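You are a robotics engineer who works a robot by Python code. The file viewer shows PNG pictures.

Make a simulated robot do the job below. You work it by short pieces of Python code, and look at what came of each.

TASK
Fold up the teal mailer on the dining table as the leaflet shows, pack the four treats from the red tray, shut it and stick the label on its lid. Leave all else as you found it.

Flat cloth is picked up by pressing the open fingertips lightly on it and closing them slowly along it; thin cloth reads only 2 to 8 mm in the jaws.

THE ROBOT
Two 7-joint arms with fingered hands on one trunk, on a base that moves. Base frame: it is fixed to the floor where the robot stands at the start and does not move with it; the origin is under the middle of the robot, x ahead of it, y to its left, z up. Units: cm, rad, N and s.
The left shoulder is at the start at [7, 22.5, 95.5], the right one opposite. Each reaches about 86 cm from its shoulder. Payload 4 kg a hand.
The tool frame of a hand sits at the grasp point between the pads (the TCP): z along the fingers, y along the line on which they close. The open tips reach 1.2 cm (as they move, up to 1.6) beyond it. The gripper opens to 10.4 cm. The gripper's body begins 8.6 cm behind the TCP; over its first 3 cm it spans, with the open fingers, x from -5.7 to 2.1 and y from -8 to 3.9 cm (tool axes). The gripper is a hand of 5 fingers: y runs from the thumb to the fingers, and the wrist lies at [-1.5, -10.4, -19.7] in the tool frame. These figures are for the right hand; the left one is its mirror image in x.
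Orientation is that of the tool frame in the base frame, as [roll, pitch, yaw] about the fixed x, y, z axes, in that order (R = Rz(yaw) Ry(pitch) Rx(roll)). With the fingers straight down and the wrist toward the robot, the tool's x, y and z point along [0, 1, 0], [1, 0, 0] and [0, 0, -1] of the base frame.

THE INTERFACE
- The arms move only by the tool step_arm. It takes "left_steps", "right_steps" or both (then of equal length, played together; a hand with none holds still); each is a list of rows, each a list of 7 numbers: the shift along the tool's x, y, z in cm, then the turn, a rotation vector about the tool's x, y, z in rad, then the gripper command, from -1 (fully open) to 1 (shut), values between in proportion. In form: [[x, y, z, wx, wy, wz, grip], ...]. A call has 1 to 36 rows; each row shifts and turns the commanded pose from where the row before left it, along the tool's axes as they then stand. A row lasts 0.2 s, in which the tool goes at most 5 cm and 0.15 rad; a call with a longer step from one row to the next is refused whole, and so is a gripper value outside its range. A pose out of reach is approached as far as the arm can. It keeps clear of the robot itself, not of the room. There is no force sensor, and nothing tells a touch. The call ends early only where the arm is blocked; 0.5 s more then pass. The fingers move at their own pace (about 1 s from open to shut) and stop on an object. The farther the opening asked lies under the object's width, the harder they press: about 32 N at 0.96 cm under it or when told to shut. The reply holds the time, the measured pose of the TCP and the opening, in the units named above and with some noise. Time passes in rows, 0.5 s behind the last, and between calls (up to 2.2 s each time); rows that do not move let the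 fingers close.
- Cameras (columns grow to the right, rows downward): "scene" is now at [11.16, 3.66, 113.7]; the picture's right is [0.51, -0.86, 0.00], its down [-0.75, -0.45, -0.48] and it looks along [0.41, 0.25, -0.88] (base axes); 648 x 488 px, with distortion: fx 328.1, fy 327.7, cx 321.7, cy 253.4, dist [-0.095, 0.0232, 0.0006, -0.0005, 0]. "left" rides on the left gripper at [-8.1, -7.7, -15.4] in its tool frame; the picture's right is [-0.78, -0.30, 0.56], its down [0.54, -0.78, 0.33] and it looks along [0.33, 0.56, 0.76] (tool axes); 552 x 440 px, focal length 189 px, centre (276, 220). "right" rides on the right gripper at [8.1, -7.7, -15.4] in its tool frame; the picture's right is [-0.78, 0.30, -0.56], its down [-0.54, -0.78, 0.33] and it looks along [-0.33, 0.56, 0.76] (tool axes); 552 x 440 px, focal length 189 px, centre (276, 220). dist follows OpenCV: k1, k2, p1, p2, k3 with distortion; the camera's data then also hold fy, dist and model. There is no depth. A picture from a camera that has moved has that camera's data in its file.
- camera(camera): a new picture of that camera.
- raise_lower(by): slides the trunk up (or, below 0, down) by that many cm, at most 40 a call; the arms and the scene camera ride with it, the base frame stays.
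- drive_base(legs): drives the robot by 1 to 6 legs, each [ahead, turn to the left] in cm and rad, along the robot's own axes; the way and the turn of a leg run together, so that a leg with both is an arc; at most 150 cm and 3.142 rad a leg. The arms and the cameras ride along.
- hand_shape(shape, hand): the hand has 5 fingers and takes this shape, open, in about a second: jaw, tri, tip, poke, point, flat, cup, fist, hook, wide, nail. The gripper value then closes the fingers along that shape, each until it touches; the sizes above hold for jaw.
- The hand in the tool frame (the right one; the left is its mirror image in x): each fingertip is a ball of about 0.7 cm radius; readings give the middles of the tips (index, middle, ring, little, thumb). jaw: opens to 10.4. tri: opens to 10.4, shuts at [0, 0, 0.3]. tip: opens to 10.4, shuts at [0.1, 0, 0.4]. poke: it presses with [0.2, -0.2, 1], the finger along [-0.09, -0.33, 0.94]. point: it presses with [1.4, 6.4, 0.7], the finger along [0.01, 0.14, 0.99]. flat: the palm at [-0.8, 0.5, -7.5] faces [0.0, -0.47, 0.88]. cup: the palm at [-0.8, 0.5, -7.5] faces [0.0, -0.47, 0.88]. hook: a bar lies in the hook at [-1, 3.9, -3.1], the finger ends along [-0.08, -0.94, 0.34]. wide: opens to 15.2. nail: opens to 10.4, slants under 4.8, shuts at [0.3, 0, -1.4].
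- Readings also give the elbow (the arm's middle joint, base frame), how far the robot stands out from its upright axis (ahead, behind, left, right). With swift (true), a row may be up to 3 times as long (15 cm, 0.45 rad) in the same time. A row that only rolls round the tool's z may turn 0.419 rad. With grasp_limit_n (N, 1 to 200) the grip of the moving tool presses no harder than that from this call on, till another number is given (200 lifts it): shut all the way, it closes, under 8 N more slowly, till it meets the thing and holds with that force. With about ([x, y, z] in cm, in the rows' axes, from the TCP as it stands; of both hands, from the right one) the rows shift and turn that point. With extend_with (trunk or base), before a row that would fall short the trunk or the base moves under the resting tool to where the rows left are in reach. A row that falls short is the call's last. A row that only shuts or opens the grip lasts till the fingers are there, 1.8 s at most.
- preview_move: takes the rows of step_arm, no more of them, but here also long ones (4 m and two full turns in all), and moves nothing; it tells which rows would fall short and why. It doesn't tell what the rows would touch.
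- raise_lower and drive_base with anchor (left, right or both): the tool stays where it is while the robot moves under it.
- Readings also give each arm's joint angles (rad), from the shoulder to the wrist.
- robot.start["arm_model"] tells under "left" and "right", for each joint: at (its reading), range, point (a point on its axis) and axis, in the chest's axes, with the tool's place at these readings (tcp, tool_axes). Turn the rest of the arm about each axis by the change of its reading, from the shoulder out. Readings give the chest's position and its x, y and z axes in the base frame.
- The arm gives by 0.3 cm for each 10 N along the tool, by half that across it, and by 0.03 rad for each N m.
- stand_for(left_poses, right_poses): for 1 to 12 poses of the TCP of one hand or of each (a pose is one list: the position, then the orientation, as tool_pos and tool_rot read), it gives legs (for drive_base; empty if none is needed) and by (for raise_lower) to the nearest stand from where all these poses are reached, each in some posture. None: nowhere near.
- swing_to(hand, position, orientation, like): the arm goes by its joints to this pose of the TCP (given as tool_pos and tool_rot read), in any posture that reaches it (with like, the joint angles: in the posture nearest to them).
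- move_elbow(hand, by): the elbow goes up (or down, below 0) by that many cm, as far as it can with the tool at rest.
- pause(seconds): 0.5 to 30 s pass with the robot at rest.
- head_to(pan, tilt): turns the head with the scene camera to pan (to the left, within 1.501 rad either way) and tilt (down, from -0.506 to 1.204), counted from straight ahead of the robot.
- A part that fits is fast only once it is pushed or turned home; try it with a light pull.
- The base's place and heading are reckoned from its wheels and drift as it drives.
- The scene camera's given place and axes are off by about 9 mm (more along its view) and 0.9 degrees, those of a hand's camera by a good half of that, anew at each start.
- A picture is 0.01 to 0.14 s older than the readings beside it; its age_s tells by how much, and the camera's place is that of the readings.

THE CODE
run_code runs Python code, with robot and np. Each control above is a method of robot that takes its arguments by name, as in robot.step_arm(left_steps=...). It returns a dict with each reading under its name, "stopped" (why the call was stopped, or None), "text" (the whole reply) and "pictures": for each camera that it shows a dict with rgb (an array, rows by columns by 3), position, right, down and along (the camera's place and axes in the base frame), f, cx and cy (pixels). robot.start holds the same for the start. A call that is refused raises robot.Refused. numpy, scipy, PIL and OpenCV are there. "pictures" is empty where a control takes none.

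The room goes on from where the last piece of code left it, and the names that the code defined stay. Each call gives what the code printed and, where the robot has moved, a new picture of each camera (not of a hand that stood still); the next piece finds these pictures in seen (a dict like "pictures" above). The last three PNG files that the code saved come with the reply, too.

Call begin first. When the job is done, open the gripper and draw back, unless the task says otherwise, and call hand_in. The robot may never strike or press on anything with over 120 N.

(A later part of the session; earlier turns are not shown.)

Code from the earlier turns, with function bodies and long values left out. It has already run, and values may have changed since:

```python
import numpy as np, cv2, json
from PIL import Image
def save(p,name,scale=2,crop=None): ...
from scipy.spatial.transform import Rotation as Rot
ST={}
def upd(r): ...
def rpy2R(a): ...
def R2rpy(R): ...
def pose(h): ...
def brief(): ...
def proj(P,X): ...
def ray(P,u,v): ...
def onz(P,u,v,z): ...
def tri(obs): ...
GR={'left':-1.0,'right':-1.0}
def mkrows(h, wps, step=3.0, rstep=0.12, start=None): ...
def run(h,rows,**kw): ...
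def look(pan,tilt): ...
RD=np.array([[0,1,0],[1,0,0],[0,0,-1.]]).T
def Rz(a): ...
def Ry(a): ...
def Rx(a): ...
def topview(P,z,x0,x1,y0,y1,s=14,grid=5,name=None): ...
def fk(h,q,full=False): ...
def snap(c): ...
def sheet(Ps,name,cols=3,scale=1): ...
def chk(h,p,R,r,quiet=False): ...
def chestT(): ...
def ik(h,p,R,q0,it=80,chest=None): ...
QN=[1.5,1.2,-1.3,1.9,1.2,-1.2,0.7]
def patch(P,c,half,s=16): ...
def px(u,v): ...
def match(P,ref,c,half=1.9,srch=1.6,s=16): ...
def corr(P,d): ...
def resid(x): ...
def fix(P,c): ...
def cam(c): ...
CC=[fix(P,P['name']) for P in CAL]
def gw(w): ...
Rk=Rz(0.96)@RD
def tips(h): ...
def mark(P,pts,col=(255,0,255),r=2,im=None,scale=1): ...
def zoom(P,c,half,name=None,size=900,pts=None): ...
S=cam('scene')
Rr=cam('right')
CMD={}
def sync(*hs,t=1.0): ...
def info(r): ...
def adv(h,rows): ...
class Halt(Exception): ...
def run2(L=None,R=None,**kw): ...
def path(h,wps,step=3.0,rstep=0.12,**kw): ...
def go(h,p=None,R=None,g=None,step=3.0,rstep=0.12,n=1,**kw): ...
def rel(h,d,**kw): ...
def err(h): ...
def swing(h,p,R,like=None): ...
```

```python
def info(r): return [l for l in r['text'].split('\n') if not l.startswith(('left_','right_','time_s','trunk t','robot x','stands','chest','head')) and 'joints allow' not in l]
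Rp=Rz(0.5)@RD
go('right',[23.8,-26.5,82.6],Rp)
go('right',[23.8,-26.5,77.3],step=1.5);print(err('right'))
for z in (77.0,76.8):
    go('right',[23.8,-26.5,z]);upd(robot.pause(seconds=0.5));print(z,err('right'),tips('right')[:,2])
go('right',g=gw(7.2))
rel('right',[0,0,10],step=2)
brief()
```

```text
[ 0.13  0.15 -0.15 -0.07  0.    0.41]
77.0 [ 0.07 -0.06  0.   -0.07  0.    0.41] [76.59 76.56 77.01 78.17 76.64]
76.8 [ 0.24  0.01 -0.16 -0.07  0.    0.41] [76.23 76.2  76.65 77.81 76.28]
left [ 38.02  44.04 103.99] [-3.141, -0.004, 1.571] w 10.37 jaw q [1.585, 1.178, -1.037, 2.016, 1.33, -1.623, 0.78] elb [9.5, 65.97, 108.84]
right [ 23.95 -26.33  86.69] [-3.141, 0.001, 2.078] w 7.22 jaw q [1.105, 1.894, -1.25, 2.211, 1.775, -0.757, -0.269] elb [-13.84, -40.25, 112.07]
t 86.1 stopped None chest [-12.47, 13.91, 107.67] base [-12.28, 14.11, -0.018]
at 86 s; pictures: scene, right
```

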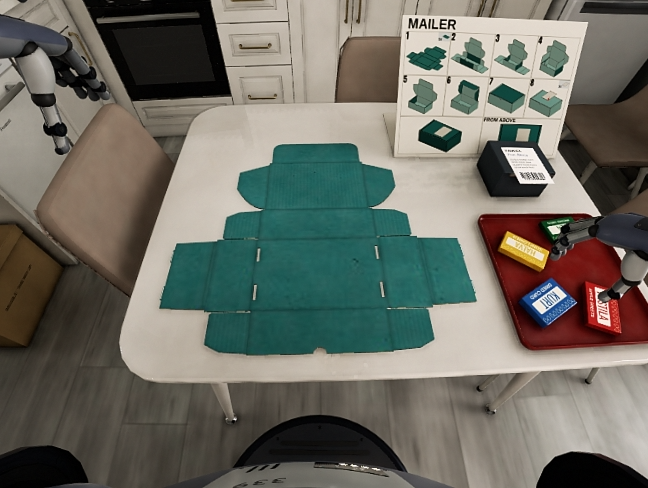

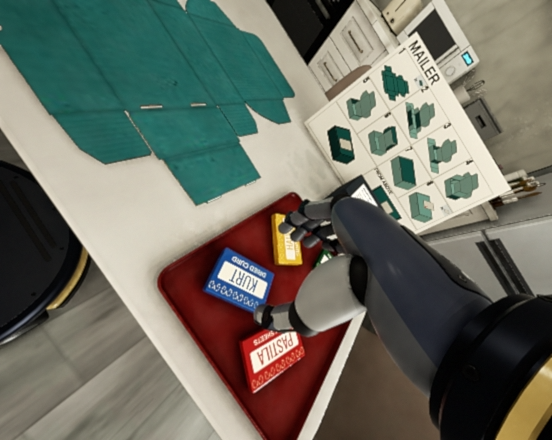

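```python
go('right',[30,-20,98],RD)
q,e=ik('right',[48,-22,96],RD,QN);swing('right',[48,-22,96],RD,q)
LP=[]
for p,R in (([56,-24,91],RD),([56,-36,92],RD)):
    go('right',p,R);upd(robot.pause(seconds=.5));LP.append(cam('right'))
S=cam('scene')
def planeview(P,o,a,b,W,H,s):
    U,V=np.meshgrid(np.arange(0,W,1/s),np.arange(0,H,1/s))
    pts=np.array(o)+U.ravel()[:,None]*a+V.ravel()[:,None]*b
    uv=proj(P,pts).astype(np.float32)
    return cv2.remap(P['rgb'],uv[:,0].reshape(U.shape),uv[:,1].reshape(U.shape),cv2.INTER_CUBIC)
bb=np.array([-14.5,0,-26]);bb=bb/np.linalg.norm(bb)
for i,nm in enumerate(('a.png','b.png')):
    Image.fromarray(planeview(LP[i],np.array([78,-4,101.])-bb*2,np.array([0,-1,0.]),bb,45,34,28)).save(nm)
brief()
```

```text
left [ 37.99  44.1  103.95] [-3.141, -0.004, 1.571] w 10.37 jaw q [1.545, 1.168, -0.984, 2.014, 1.319, -1.646, 0.775] elb [9.93, 65.8, 108.34]
right [ 55.93 -36.21  91.97] [3.141, 0.0, 1.576] w 7.23 jaw q [1.463, 0.913, -1.171, 0.913, 1.365, -1.131, -0.068] elb [15.18, -34.0, 106.02]
t 93.6 stopped None chest [-12.48, 13.82, 107.41] base [-12.28, 14.11, -0.018]
at 94 s; pictures: scene, right, a.png, b.png
```

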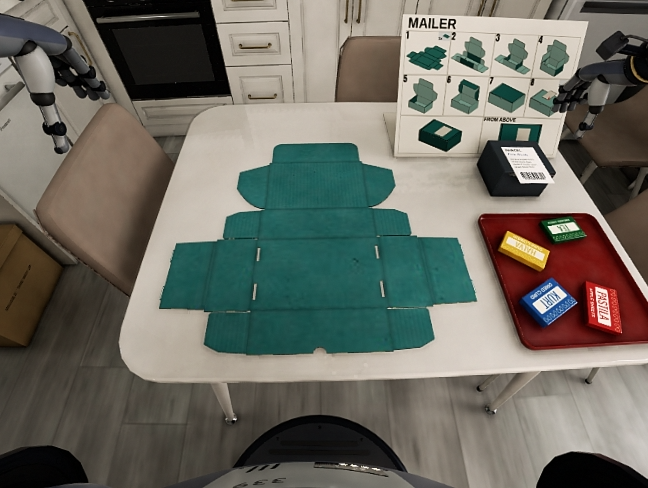

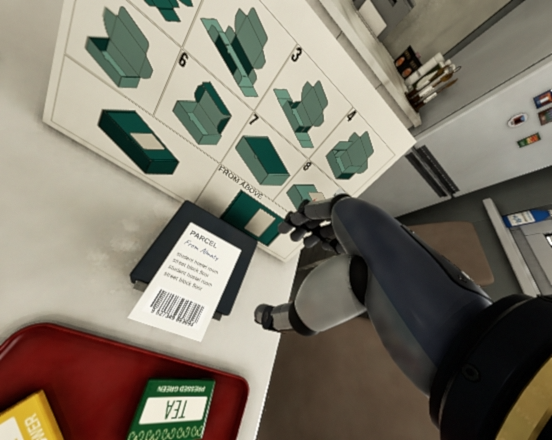

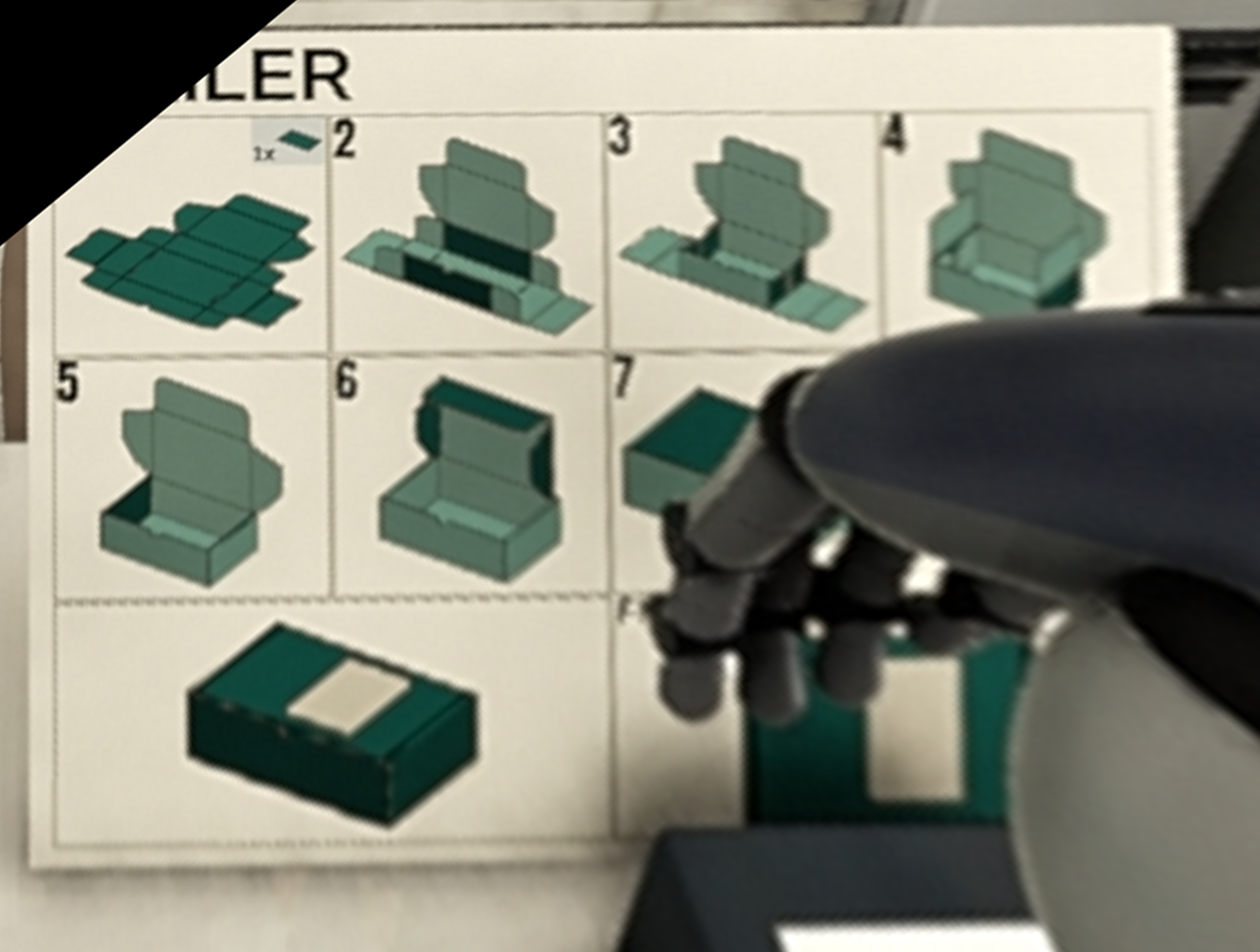

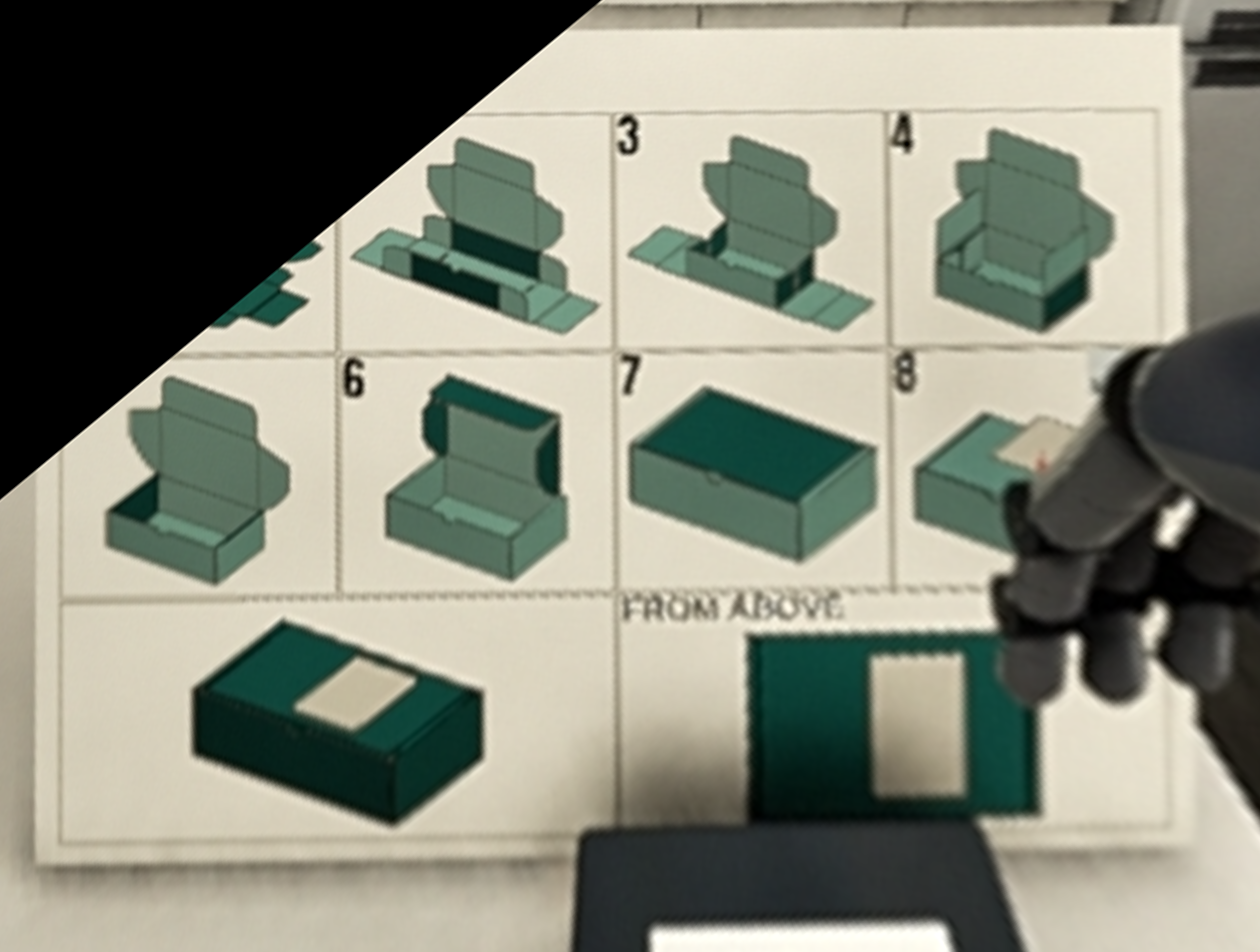

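```python
go('right',[40,-10,100],RD)
Rs=Rz(np.pi/2)@RD
go('right',[28,10,100],Rs);brief()
S=look(0,0.6)
SH={};ims=[]
for shp,gs in (('nail',[-1,0,0.5,1]),('point',[-1,1]),('poke',[-1]),('flat',[-1,1]),('hook',[-1,1]),('tip',[1])):
    upd(robot.hand_shape(shape=shp,hand='right'));GR['right']=-1
    for g in gs:
        go('right',g=g,n=2)
        SH[(shp,g)]=np.array(ST['right_fingertips'])
        print(shp,g,ST['right_gripper_width'],ST['right_fingertips'])
        S=cam('scene');im=zoom(S,[28,7,104],13,size=400,pts=tips('right'))
        cv2.putText(im,'%s %g'%(shp,g),(5,20),0,0.7,(255,0,255),2);ims.append(im)
Image.fromarray(np.vstack([np.hstack(ims[i:i+4]) for i in (0,4,8)])).save('a.png')
```

```text
left [ 38.06  44.1  104.05] [-3.141, -0.004, 1.571] w 10.37 jaw q [1.55, 1.161, -0.976, 2.007, 1.323, -1.658, 0.771] elb [10.31, 65.72, 107.99]
right [ 27.93   9.86 100.17] [3.141, -0.001, -3.141] w 7.23 jaw q [1.487, 0.625, -1.045, 1.981, 1.84, -1.4, -0.199] elb [21.38, -26.97, 105.84]
t 99.6 stopped None chest [-12.52, 14.06, 107.03] base [-12.28, 14.11, -0.018]
nail -1 9.04 [[-0.06, 5.76, 0.17], [-0.88, -0.42, -4.78], [-2.45, -0.76, -5.44], [-3.68, -0.76, -6.19], [0.04, -6.05, 0.11]]
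nail 0 5.23 [[-0.01, 3.02, -1.14], [-0.88, -0.42, -4.78], [-2.5, -0.72, -5.53], [-3.68, -0.76, -6.19], [0.05, -3.26, -1.07]]
nail 0.5 2.67 [[0.26, 1.93, -1.38], [-0.88, -0.42, -4.78], [-2.52, -0.71, -5.51], [-3.68, -0.76, -6.19], [0.26, -2.05, -1.48]]
nail 1 0.02 [[0.38, 0.4, -1.45], [-0.87, -0.34, -4.84], [-2.48, -0.62, -5.59], [-3.68, -0.76, -6.19], [0.19, -0.71, -1.48]]
point -1 9.61 [[1.35, 6.19, -0.01], [-0.92, -0.7, -5.76], [-2.49, -0.87, -6.24], [-3.67, -0.99, -6.65], [1.83, 3.14, -2.76]]
point 1 9.61 [[1.35, 6.19, -0.01], [-0.92, -0.7, -5.76], [-2.49, -0.87, -6.24], [-3.67, -0.99, -6.65], [1.68, 3.16, -2.74]]
poke -1 0.01 [[0.17, 0.08, 0.25], [-1.03, -0.3, -4.68], [-2.49, -0.7, -5.51], [-3.66, -0.93, -6.04], [0.64, -0.33, -4.06]]
flat -1 9.6 [[1.08, 9.6, -2.33], [-1.12, 10.55, -1.96], [-3.22, 9.72, -2.38], [-5.38, 7.41, -3.28], [4.13, 5.71, -4.69]]
flat 1 9.6 [[1.05, 9.57, -2.49], [-1.12, 10.55, -1.96], [-3.22, 9.72, -2.38], [-5.55, 7.46, -3.61], [3.99, 5.71, -4.74]]
hook -1 4.0 [[0.79, 3.29, -1.6], [-0.98, 3.71, -0.94], [-2.76, 3.11, -1.57], [-4.74, 2.19, -3.02], [5.02, 4.84, -4.12]]
hook 1 0.38 [[0.7, 0.28, -5.12], [-0.94, 0.22, -4.81], [-2.74, -0.09, -5.17], [-4.37, -0.08, -5.95], [4.45, 5.14, -4.18]]
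tip 1 0.0 [[0.22, 0.43, 0.41], [-0.93, -0.4, -4.75], [-2.51, -0.74, -5.5], [-3.69, -0.88, -6.18], [0.03, -0.87, 0.31]]
at 133 s; pictures: scene, right, a.png
```

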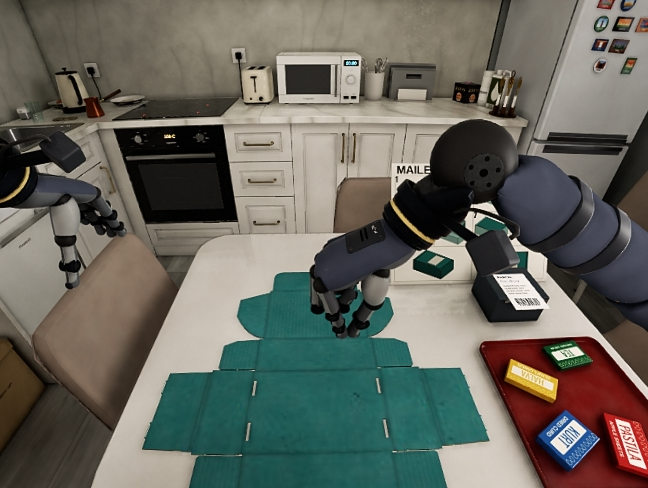

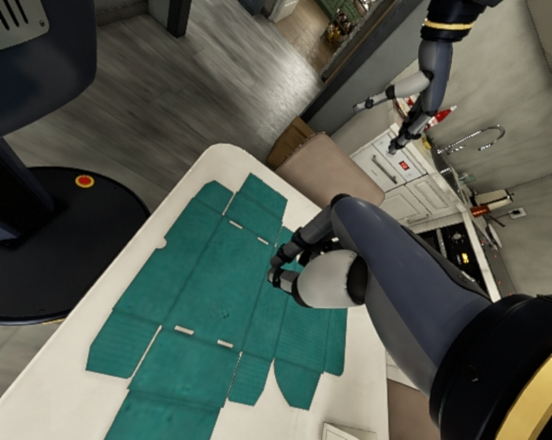

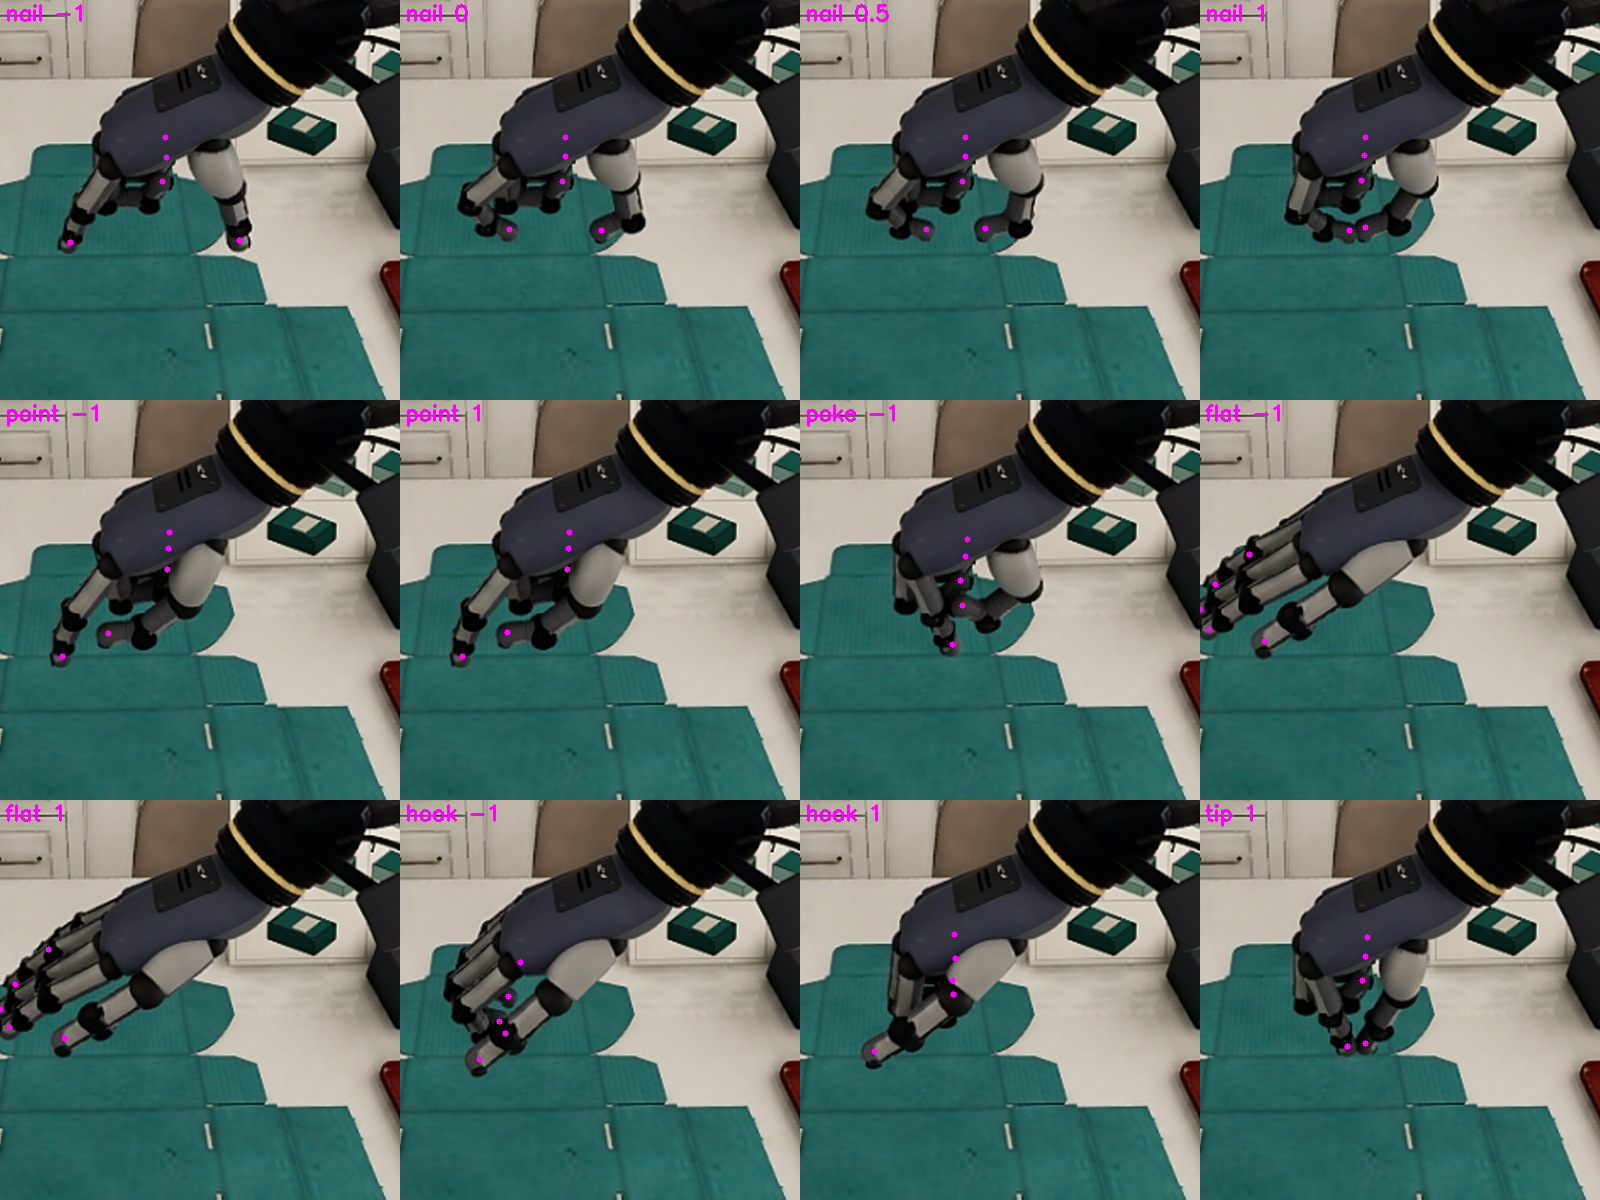

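```python
upd(robot.hand_shape(shape='nail',hand='right'));GR['right']=-1
go('right',[28,-14,98],Rz(0.3)@RD,0.1)
S=look(0,1.0);Sflat=S
topview(S,75.15,10,72,-20,46,s=20,grid=2,name='a.png');
topview(CC[9],75.15,10,44,-18,16,s=36,grid=1,name='b.png');
```

```text
at 138 s; pictures: scene, right, a.png, b.png
```

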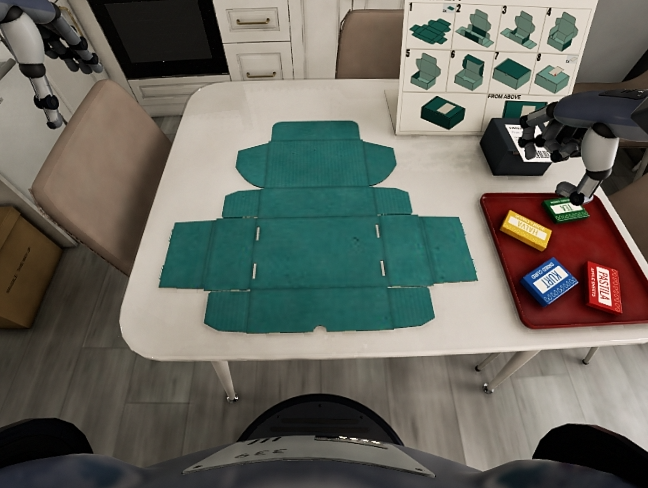

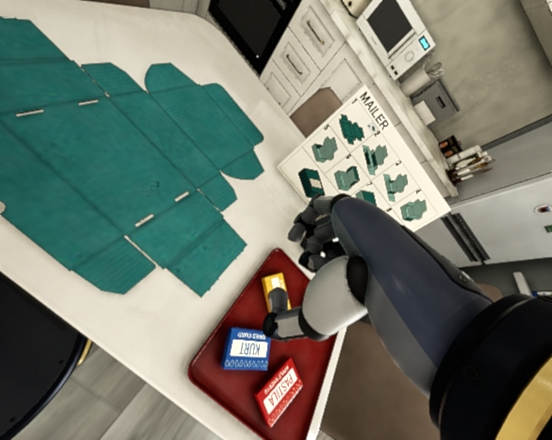

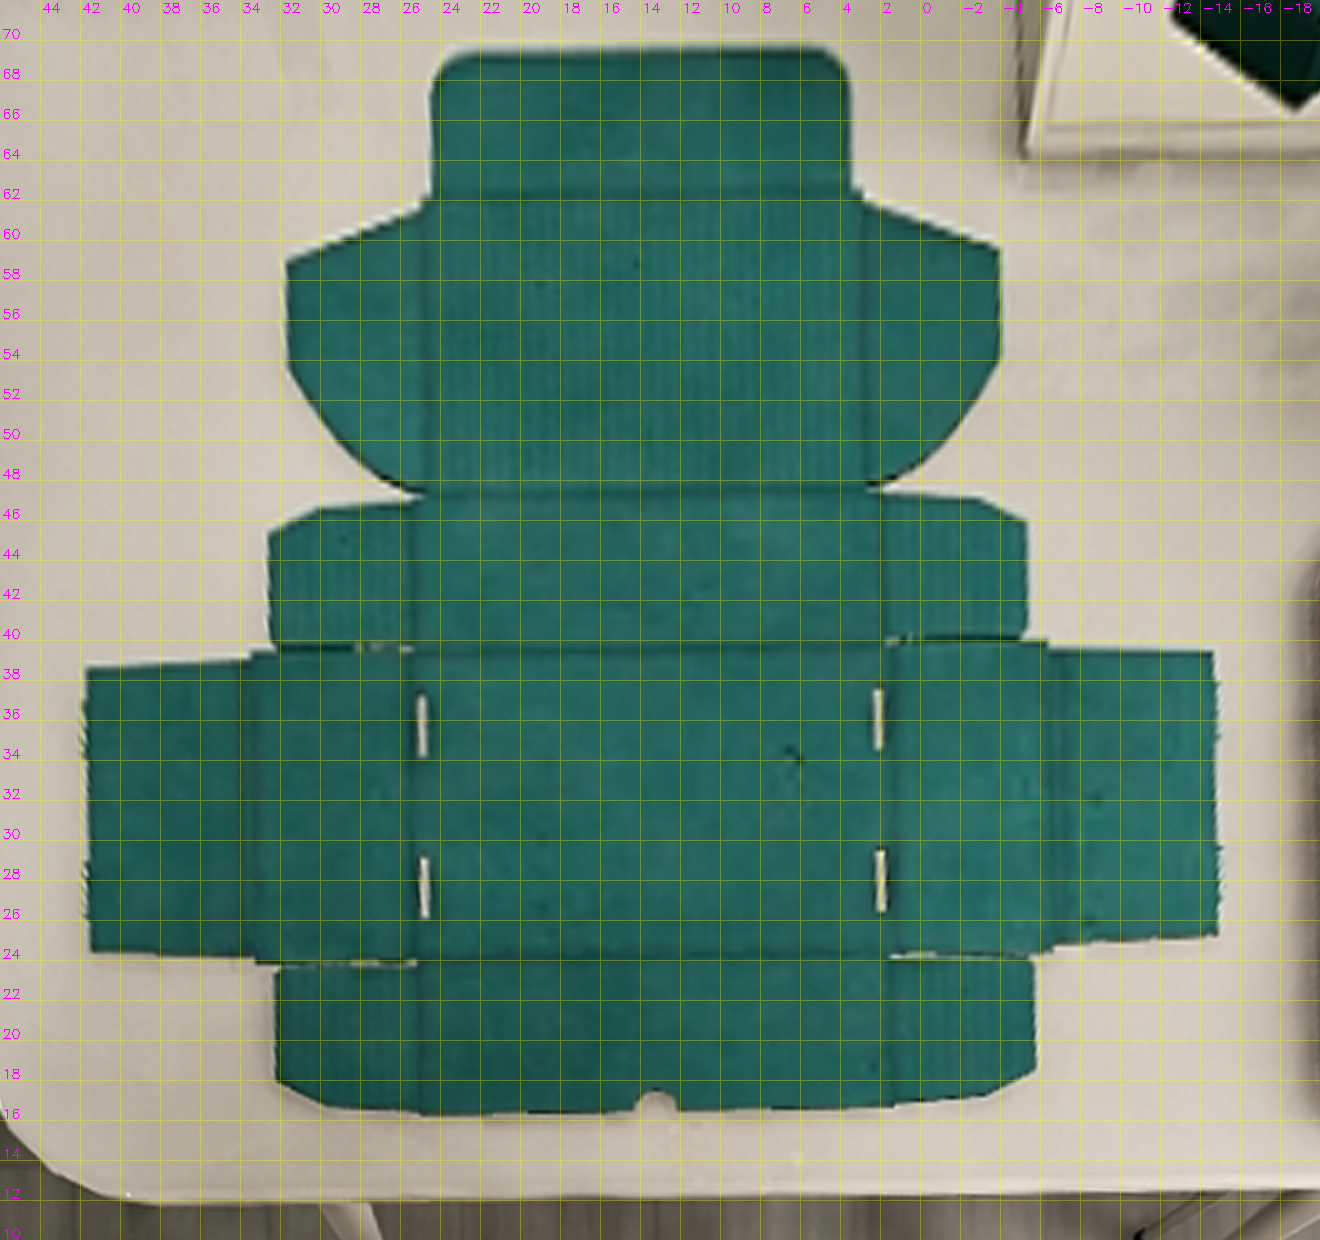

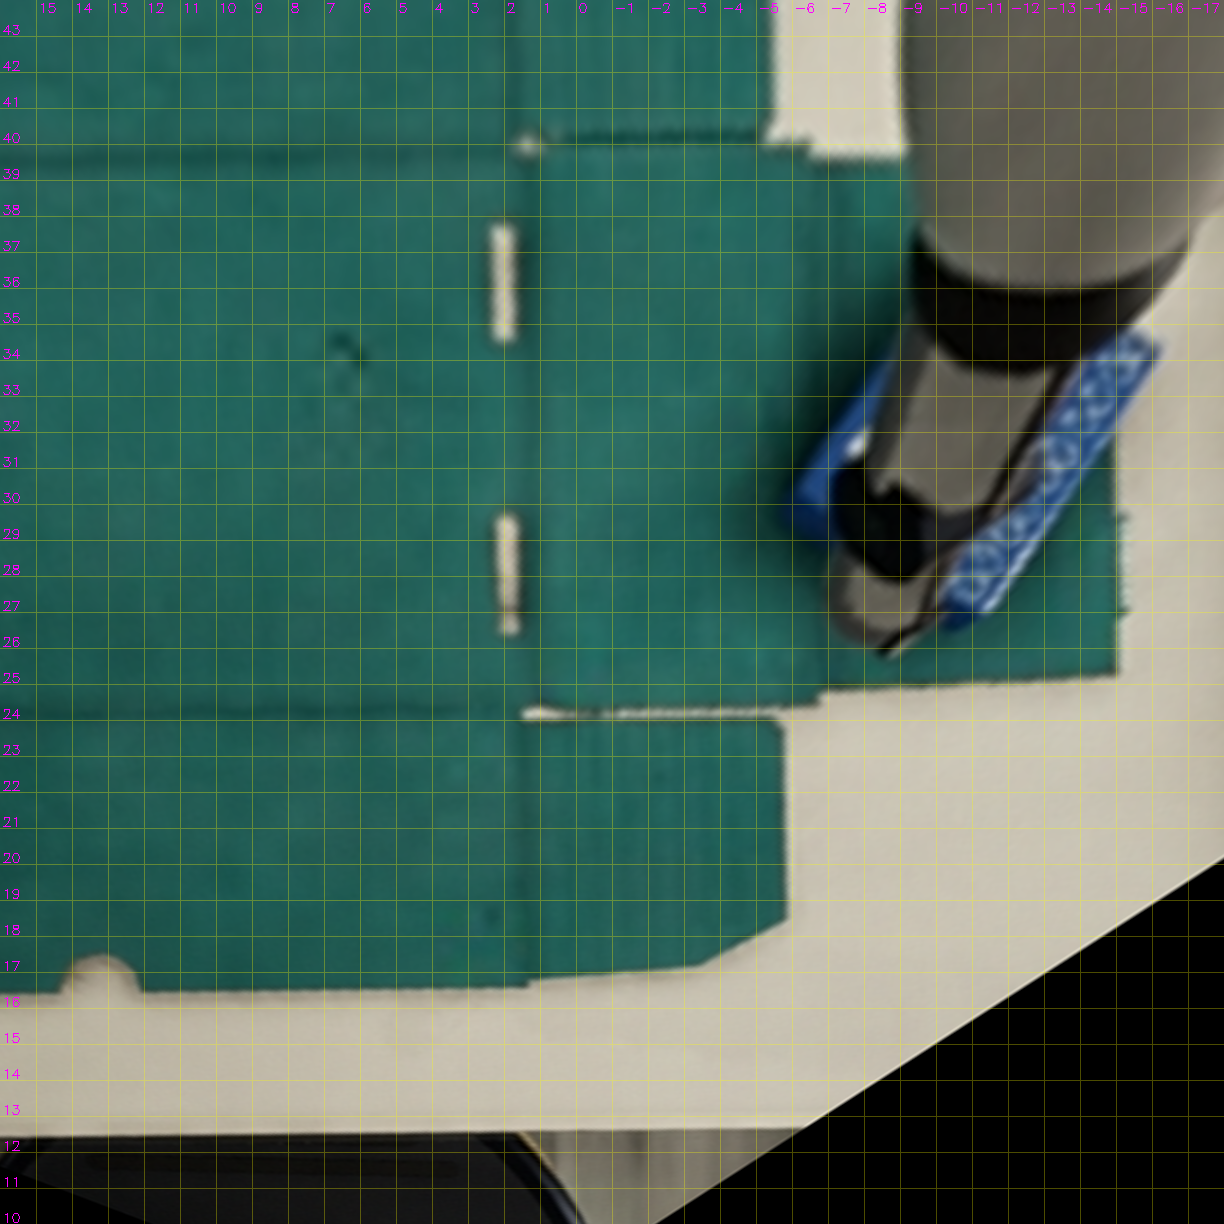

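```python
BOX=dict(c=np.array([31.85,13.5,0]),yaw=0.016)
def B(u,v,z): return BOX['c']+Rz(BOX['yaw'])@np.array([u,v,z],float)
def shape(h,s):
    upd(robot.hand_shape(shape=s,hand=h));GR[h]=-1
shape('left','poke')
RL=Rz(-0.9)@RD
go('left',[36,36,96],Rz(-0.4)@RD)
go('left',B(2.5,7,80),RL);sync('left');brief()
go('left',B(2.5,7,76.9),RL,step=1.5)
for z in (76.7,76.5,76.3,76.1,75.9,75.7):
    go('left',B(2.5,7,z));upd(robot.pause(seconds=0.5));print(z,err('left'),ST['left_fingertips'][0],tips('left')[0])
```

```text
left [34.29 20.4  80.17] [3.136, 0.004, 0.672] w 0.0 poke q [1.093, 0.798, -1.257, 2.094, 1.035, -1.084, 0.389] elb [17.21, 58.24, 96.36]
right [ 27.82 -14.21  98.09] [-3.14, 0.003, 1.876] w 4.72 nail q [1.388, 1.433, -0.942, 2.353, 1.503, -1.374, 0.614] elb [-0.22, -40.93, 106.98]
t 144.4 stopped None chest [-12.43, 13.98, 107.11] base [-12.28, 14.11, -0.018]
76.7 [ 0.02 -0.08 -0.01  0.04 -0.11  0.07] [-0.33, -0.23, 0.21] [33.86 20.43 76.48]
76.5 [-0.03 -0.01 -0.06  0.04 -0.11  0.07] [-0.33, -0.23, 0.21] [33.81 20.5  76.23]
76.3 [-0.1  -0.03 -0.1   0.04 -0.11  0.07] [-0.33, -0.23, 0.21] [33.74 20.48 75.99]
76.1 [ 0.03  0.04  0.14 -0.06  0.02  0.01] [-0.33, -0.23, 0.21] [33.87 20.55 76.03]
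75.9 [ 0.07  0.02  0.33 -0.08 -0.14  0.01] [-0.3, -0.33, 0.22] [33.87 20.63 76.01]
75.7 [-0.21  0.01  0.5  -0.1  -0.3   0.07] [-0.18, -0.06, 0.35] [33.85 20.48 75.85]
at 151 s; pictures: scene, left
```

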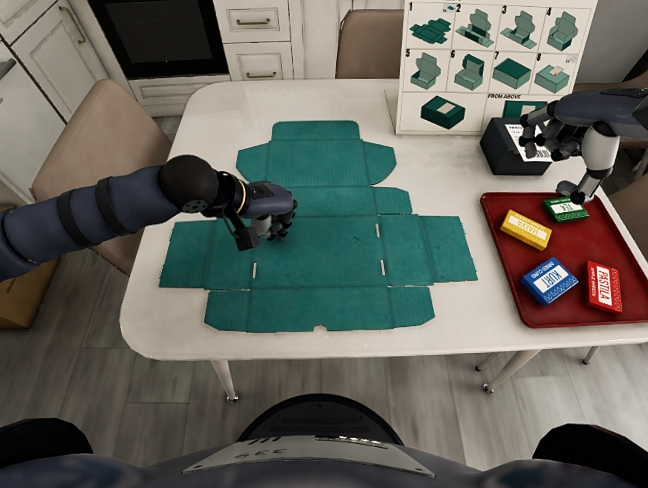

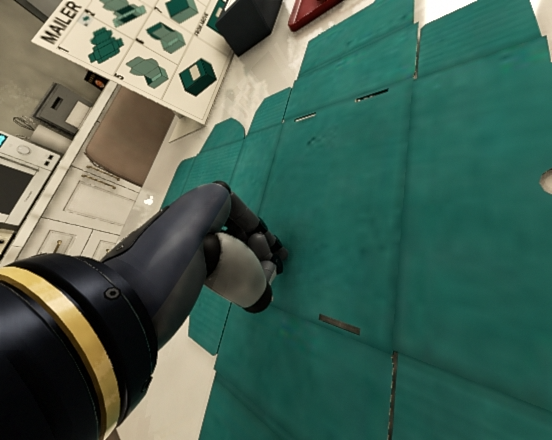

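```python
go('left',B(2.5,7,78))
upd(robot.raise_lower(by=9,anchor='both'));sync();brief()
def tcp_for(pt,R,off): return np.array(pt,float)-R@np.array(off,float)
TH=np.array(ST['right_fingertips'][4]);print(ST['right_fingertips'])
Rsc=Rz(0.2)@Ry(-0.10)@RD
p=tcp_for(B(-17.3,-6,79),Rsc,TH)
rows=mkrows('right',[(p+[0,0,8],Rsc,0.1),(p-[0,0,3],Rsc,0.1)],start=CMD['right'])
print(robot.preview_move(right_steps=rows)['text'])
print(ik('right',p,Rsc,ST['right_joint angles']))
```

```text
left [34.18 20.42 77.99] [3.141, -0.002, 0.673] w 0.0 poke q [0.918, 0.766, -1.374, 1.955, 0.824, -0.881, 0.367] elb [15.46, 57.11, 100.97]
right [ 27.97 -14.16  97.97] [-3.14, 0.003, 1.876] w 4.72 nail q [1.244, 1.51, -1.155, 2.421, 1.244, -1.115, 0.661] elb [-2.55, -41.67, 115.55]
t 154.9 stopped None chest [-12.6, 13.9, 115.96] base [-12.28, 14.11, -0.018]
[[0.12, 3.06, -1.38], [-0.93, -0.4, -4.75], [-2.5, -0.69, -5.45], [-3.6, -0.82, -6.25], [0.18, -3.13, -1.42]]
right hand would fall short: row 2, 3, 4, 5, 6, 7, 8, 9 (row 2: joint 4 at its end (1 is at the shoulder); short by 2.1 cm and 0.017 rad; another posture of the arm reaches the last pose; with extend_with the robot looks for a place from which the rows are in reach)
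right fingertips at the last pose, as now bent (base frame): [[20.7, 8.4, 76.8], [17.2, 6.7, 79.7], [17.2, 5.1, 80.5], [17.2, 3.9, 81.2], [14.7, 7.2, 76.2]]
(array([ 0.73,  0.62, -1.75,  2.43, -0.13, -1.67,  1.52]), np.float64(9.043158156936486e-07))
at 155 s; pictures: scene, left
```

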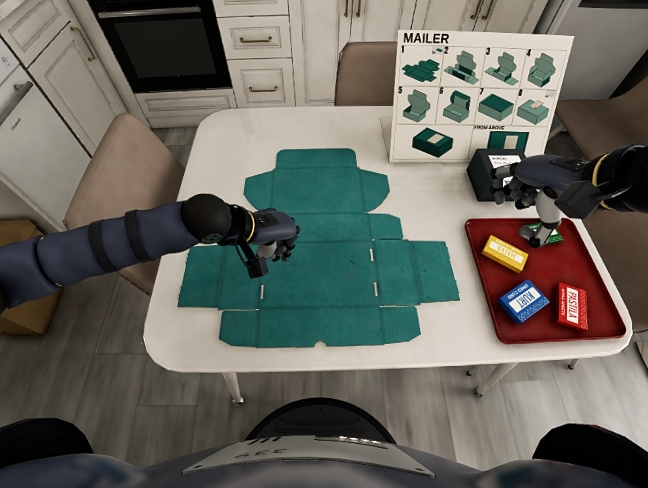

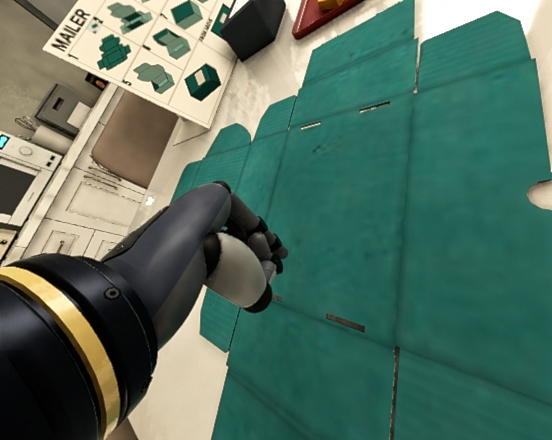

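```python
def prev(h,wps,**kw):
    wps=[(w[0],w[1],GR[h] if (len(w)<3 or w[2] is None) else w[2],*w[3:]) for w in wps]
    rows=mkrows(h,wps,step=8,rstep=0.3,start=CMD[h])
    t=robot.preview_move(**{h+'_steps':rows[:36]})['text'].split('\n')[0];print(h,t);return 'every row' in t
Rsc=Rz(0.25)@Ry(-0.10)@RD
p=tcp_for(B(-17.0,-7,78),Rsc,TH)
w=[([28,-4,84],Rsc),(p+[2,0,3],Rsc),(p,Rsc)]
if prev('right',w):
    path('right',w);sync('right');brief();print(tips('right'))
    S=cam('scene');Rr=cam('right');Ll=cam('left')
    c=B(-16,-7,76)
    Image.fromarray(np.hstack([zoom(S,c,8,size=600),zoom(Rr,c,6,size=600)])).save('a.png')
```

```text
right every row is in reach
left [34.17 20.42 78.  ] [3.141, -0.002, 0.673] w 0.0 poke q [0.916, 0.766, -1.375, 1.951, 0.822, -0.88, 0.365] elb [15.16, 57.41, 101.07]
right [18.17  6.9  77.2 ] [3.037, -0.009, 1.817] w 4.72 nail q [0.62, 0.702, -1.651, 2.428, -0.173, -1.548, 1.414] elb [8.89, -28.58, 94.34]
t 159.1 stopped None chest [-12.38, 13.93, 116.01] base [-12.28, 14.11, -0.018]
[[20.96  7.71 78.89]
 [17.54  5.74 81.87]
 [17.57  4.12 82.53]
 [17.64  3.   83.3 ]
 [14.97  6.27 78.29]]
at 159 s; pictures: scene, right, a.png
```

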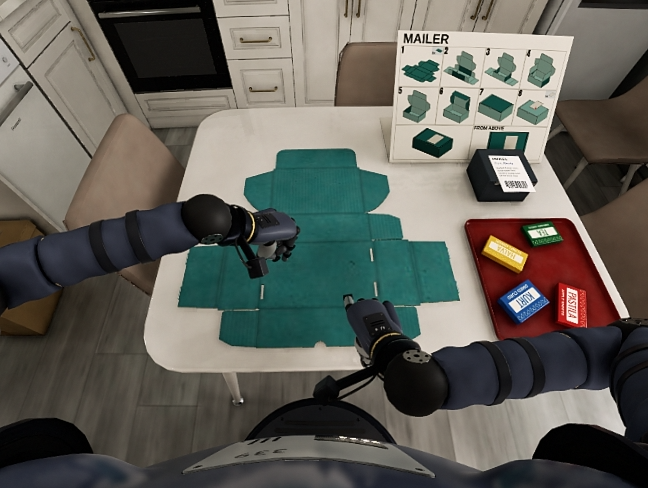

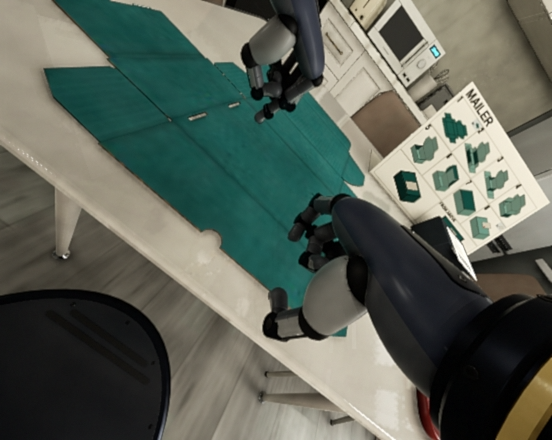

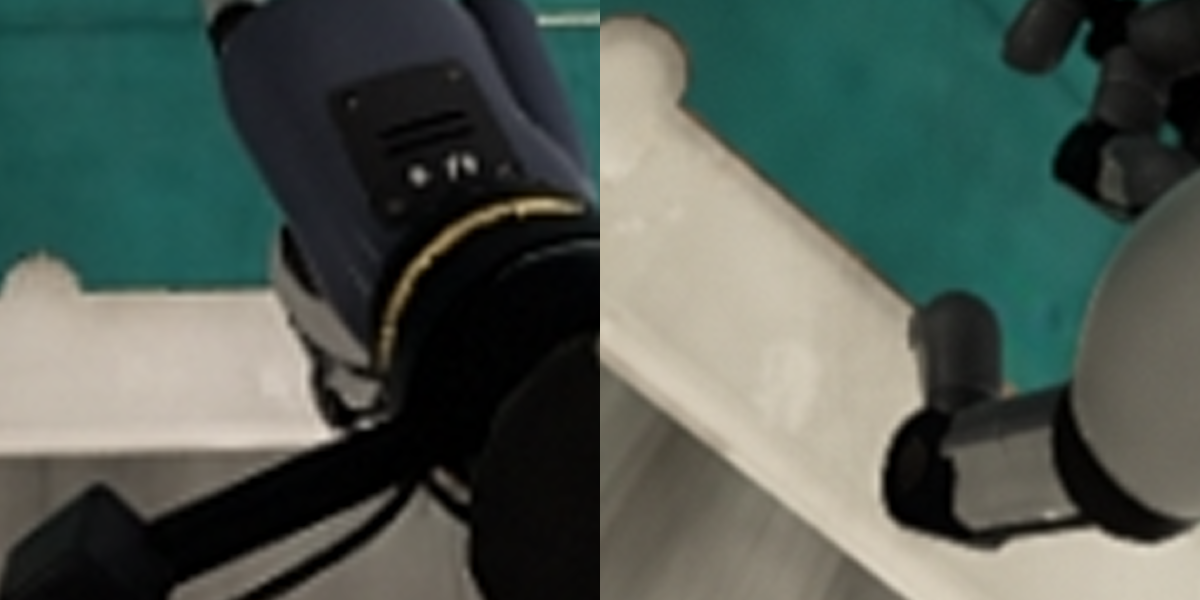

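```python
go('left',B(2.5,7,75.85),step=1)
def thumb_to(u,v,z,R=None,**kw):
    R=CMD['right'][1] if R is None else R
    return go('right',tcp_for(B(u,v,z),R,TH),R,**kw)
thumb_to(-16.9,-7,76.8,Rsc,step=1)
for z in (76.4,76.2,76.0,75.8,75.6):
    thumb_to(-16.9,-7,z);upd(robot.pause(seconds=0.5));print(z,err('right'),ST['right_fingertips'][4],tips('right')[[0,4]].ravel())
print(err('left'))
Rr=cam('right');Ll=cam('left');c=B(-16,-7,76)
Image.fromarray(np.hstack([zoom(Ll,c,8,size=600),zoom(Rr,c,6,size=600)])).save('a.png')
```

```text
76.4 [-0.17  0.1  -0.09 -0.3   0.01  0.18] [0.18, -3.13, -1.42] [20.87  7.81 76.88 14.89  6.32 76.31]
76.2 [-0.1   0.03 -0.05 -0.3   0.01  0.18] [0.18, -3.13, -1.42] [20.94  7.74 76.72 14.96  6.25 76.15]
76.0 [-0.05 -0.05 -0.06 -0.3   0.01  0.18] [0.18, -3.13, -1.42] [20.99  7.66 76.51 15.01  6.17 75.94]
75.8 [-0.05 -0.1   0.06 -0.3   0.01  0.18] [0.18, -3.13, -1.42] [20.99  7.61 76.43 15.01  6.12 75.86]
75.6 [-0.1  -0.02  0.13 -0.28  0.19  0.13] [0.18, -3.13, -1.42] [20.95  7.69 76.3  14.97  6.21 75.74]
[ 0.08  0.06  0.23 -0.19 -0.22 -0.06]
at 168 s; pictures: scene, right, left, a.png
```

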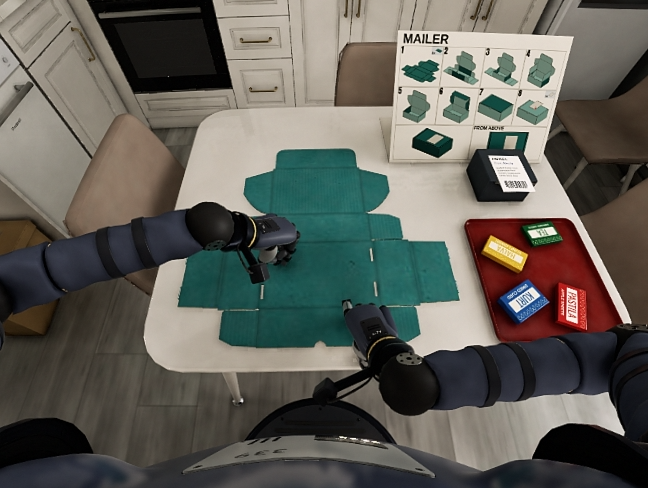

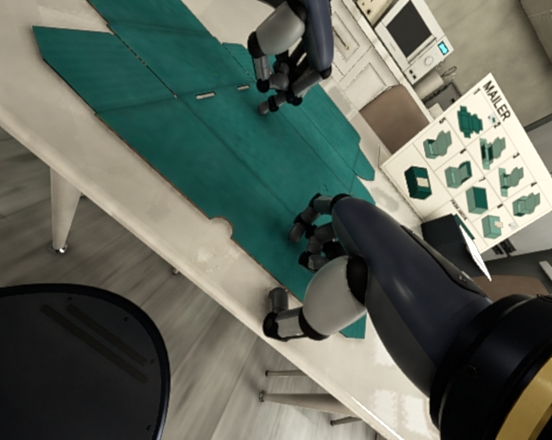

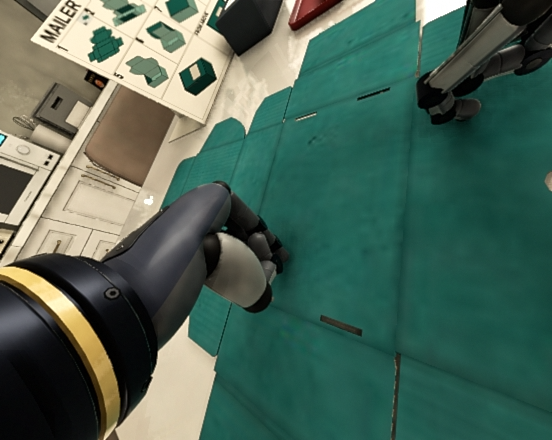

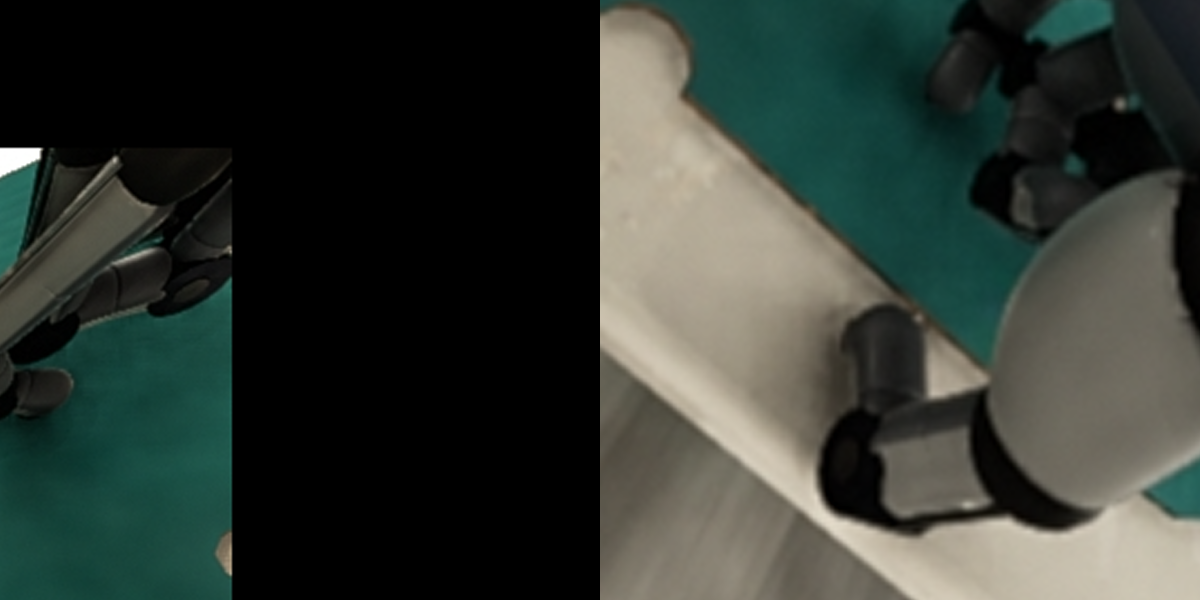

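```python
ims=[]
for u in (-16.3,-15.7,-15.1):
    thumb_to(u,-7,75.55,step=0.3);upd(robot.pause(seconds=0.5));print(u,err('right'),ST['right_fingertips'][4],tips('right')[[0,4]].ravel())
    Rr=cam('right');ims.append(zoom(Rr,B(-16,-5,76),6,size=500))
Image.fromarray(np.hstack(ims)).save('a.png');print(err('left'))
```

```text
-16.3 [ 0.01  0.04  0.1  -0.45  0.14  0.13] [0.07, -3.11, -1.44] [21.66  7.76 76.21 15.72  6.18 75.69]
-15.7 [-0.24 -0.01  0.12 -0.4   0.4   0.18] [0.02, -3.15, -1.5] [22.02  7.73 76.22 16.04  6.08 75.78]
-15.1 [-0.26 -0.04  0.03 -0.48  0.26  0.24] [0.02, -3.15, -1.5] [22.59  7.71 76.14 16.62  6.05 75.68]
[-0.1   0.16  0.21 -0.04 -0.04 -0.06]
at 172 s; pictures: scene, right, a.png
```

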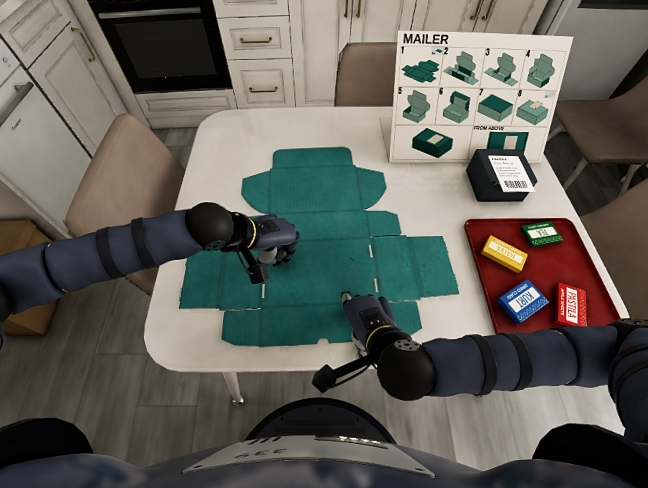

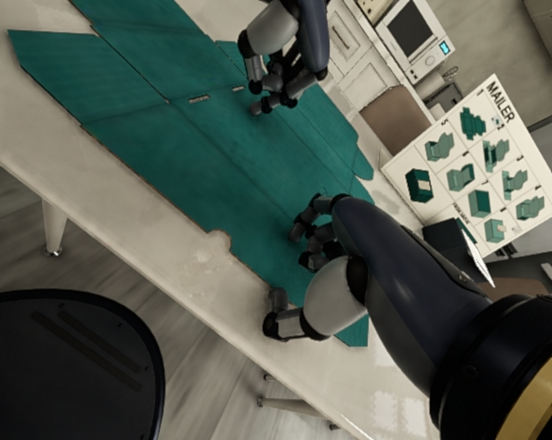

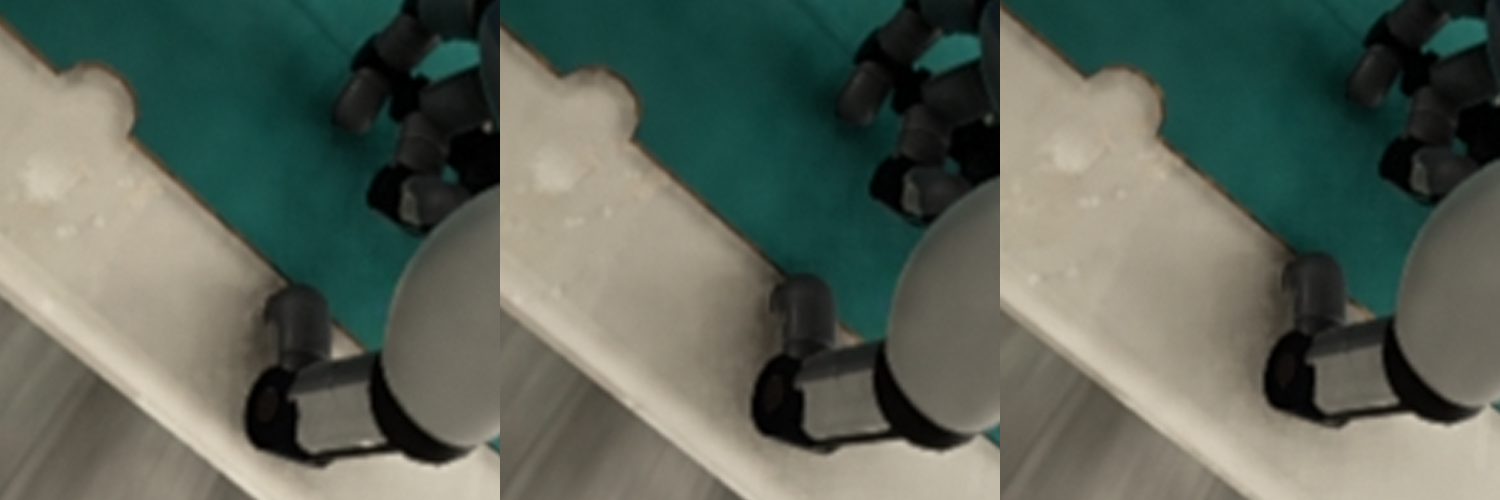

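```python
ims=[]
for u,z in ((-15.05,76.0),(-14.95,76.6),(-14.8,77.3)):
    thumb_to(u,-7,z,step=0.3);print(u,err('right'),ST['right_fingertips'][4],tips('right')[[0,4]].ravel())
    Rr=cam('right');ims.append(zoom(Rr,B(-15,-5,76),7,size=500))
Image.fromarray(np.hstack(ims)).save('a.png');print(err('left'))
```

```text
-15.05 [ 0.03 -0.01 -0.2  -0.45  0.14  0.13] [0.02, -3.15, -1.5] [22.93  7.73 76.36 16.96  6.09 75.89]
-14.95 [-0.   -0.09 -0.04 -0.37  0.05  0.13] [0.02, -3.15, -1.5] [23.    7.65 77.13 17.03  6.01 76.65]
-14.8 [-0.04  0.09 -0.1  -0.37  0.05  0.13] [0.02, -3.15, -1.5] [23.11  7.84 77.77 17.14  6.2  77.29]
[ 0.17  0.08  0.15 -0.08  0.01 -0.06]
at 175 s; pictures: scene, right, a.png
```

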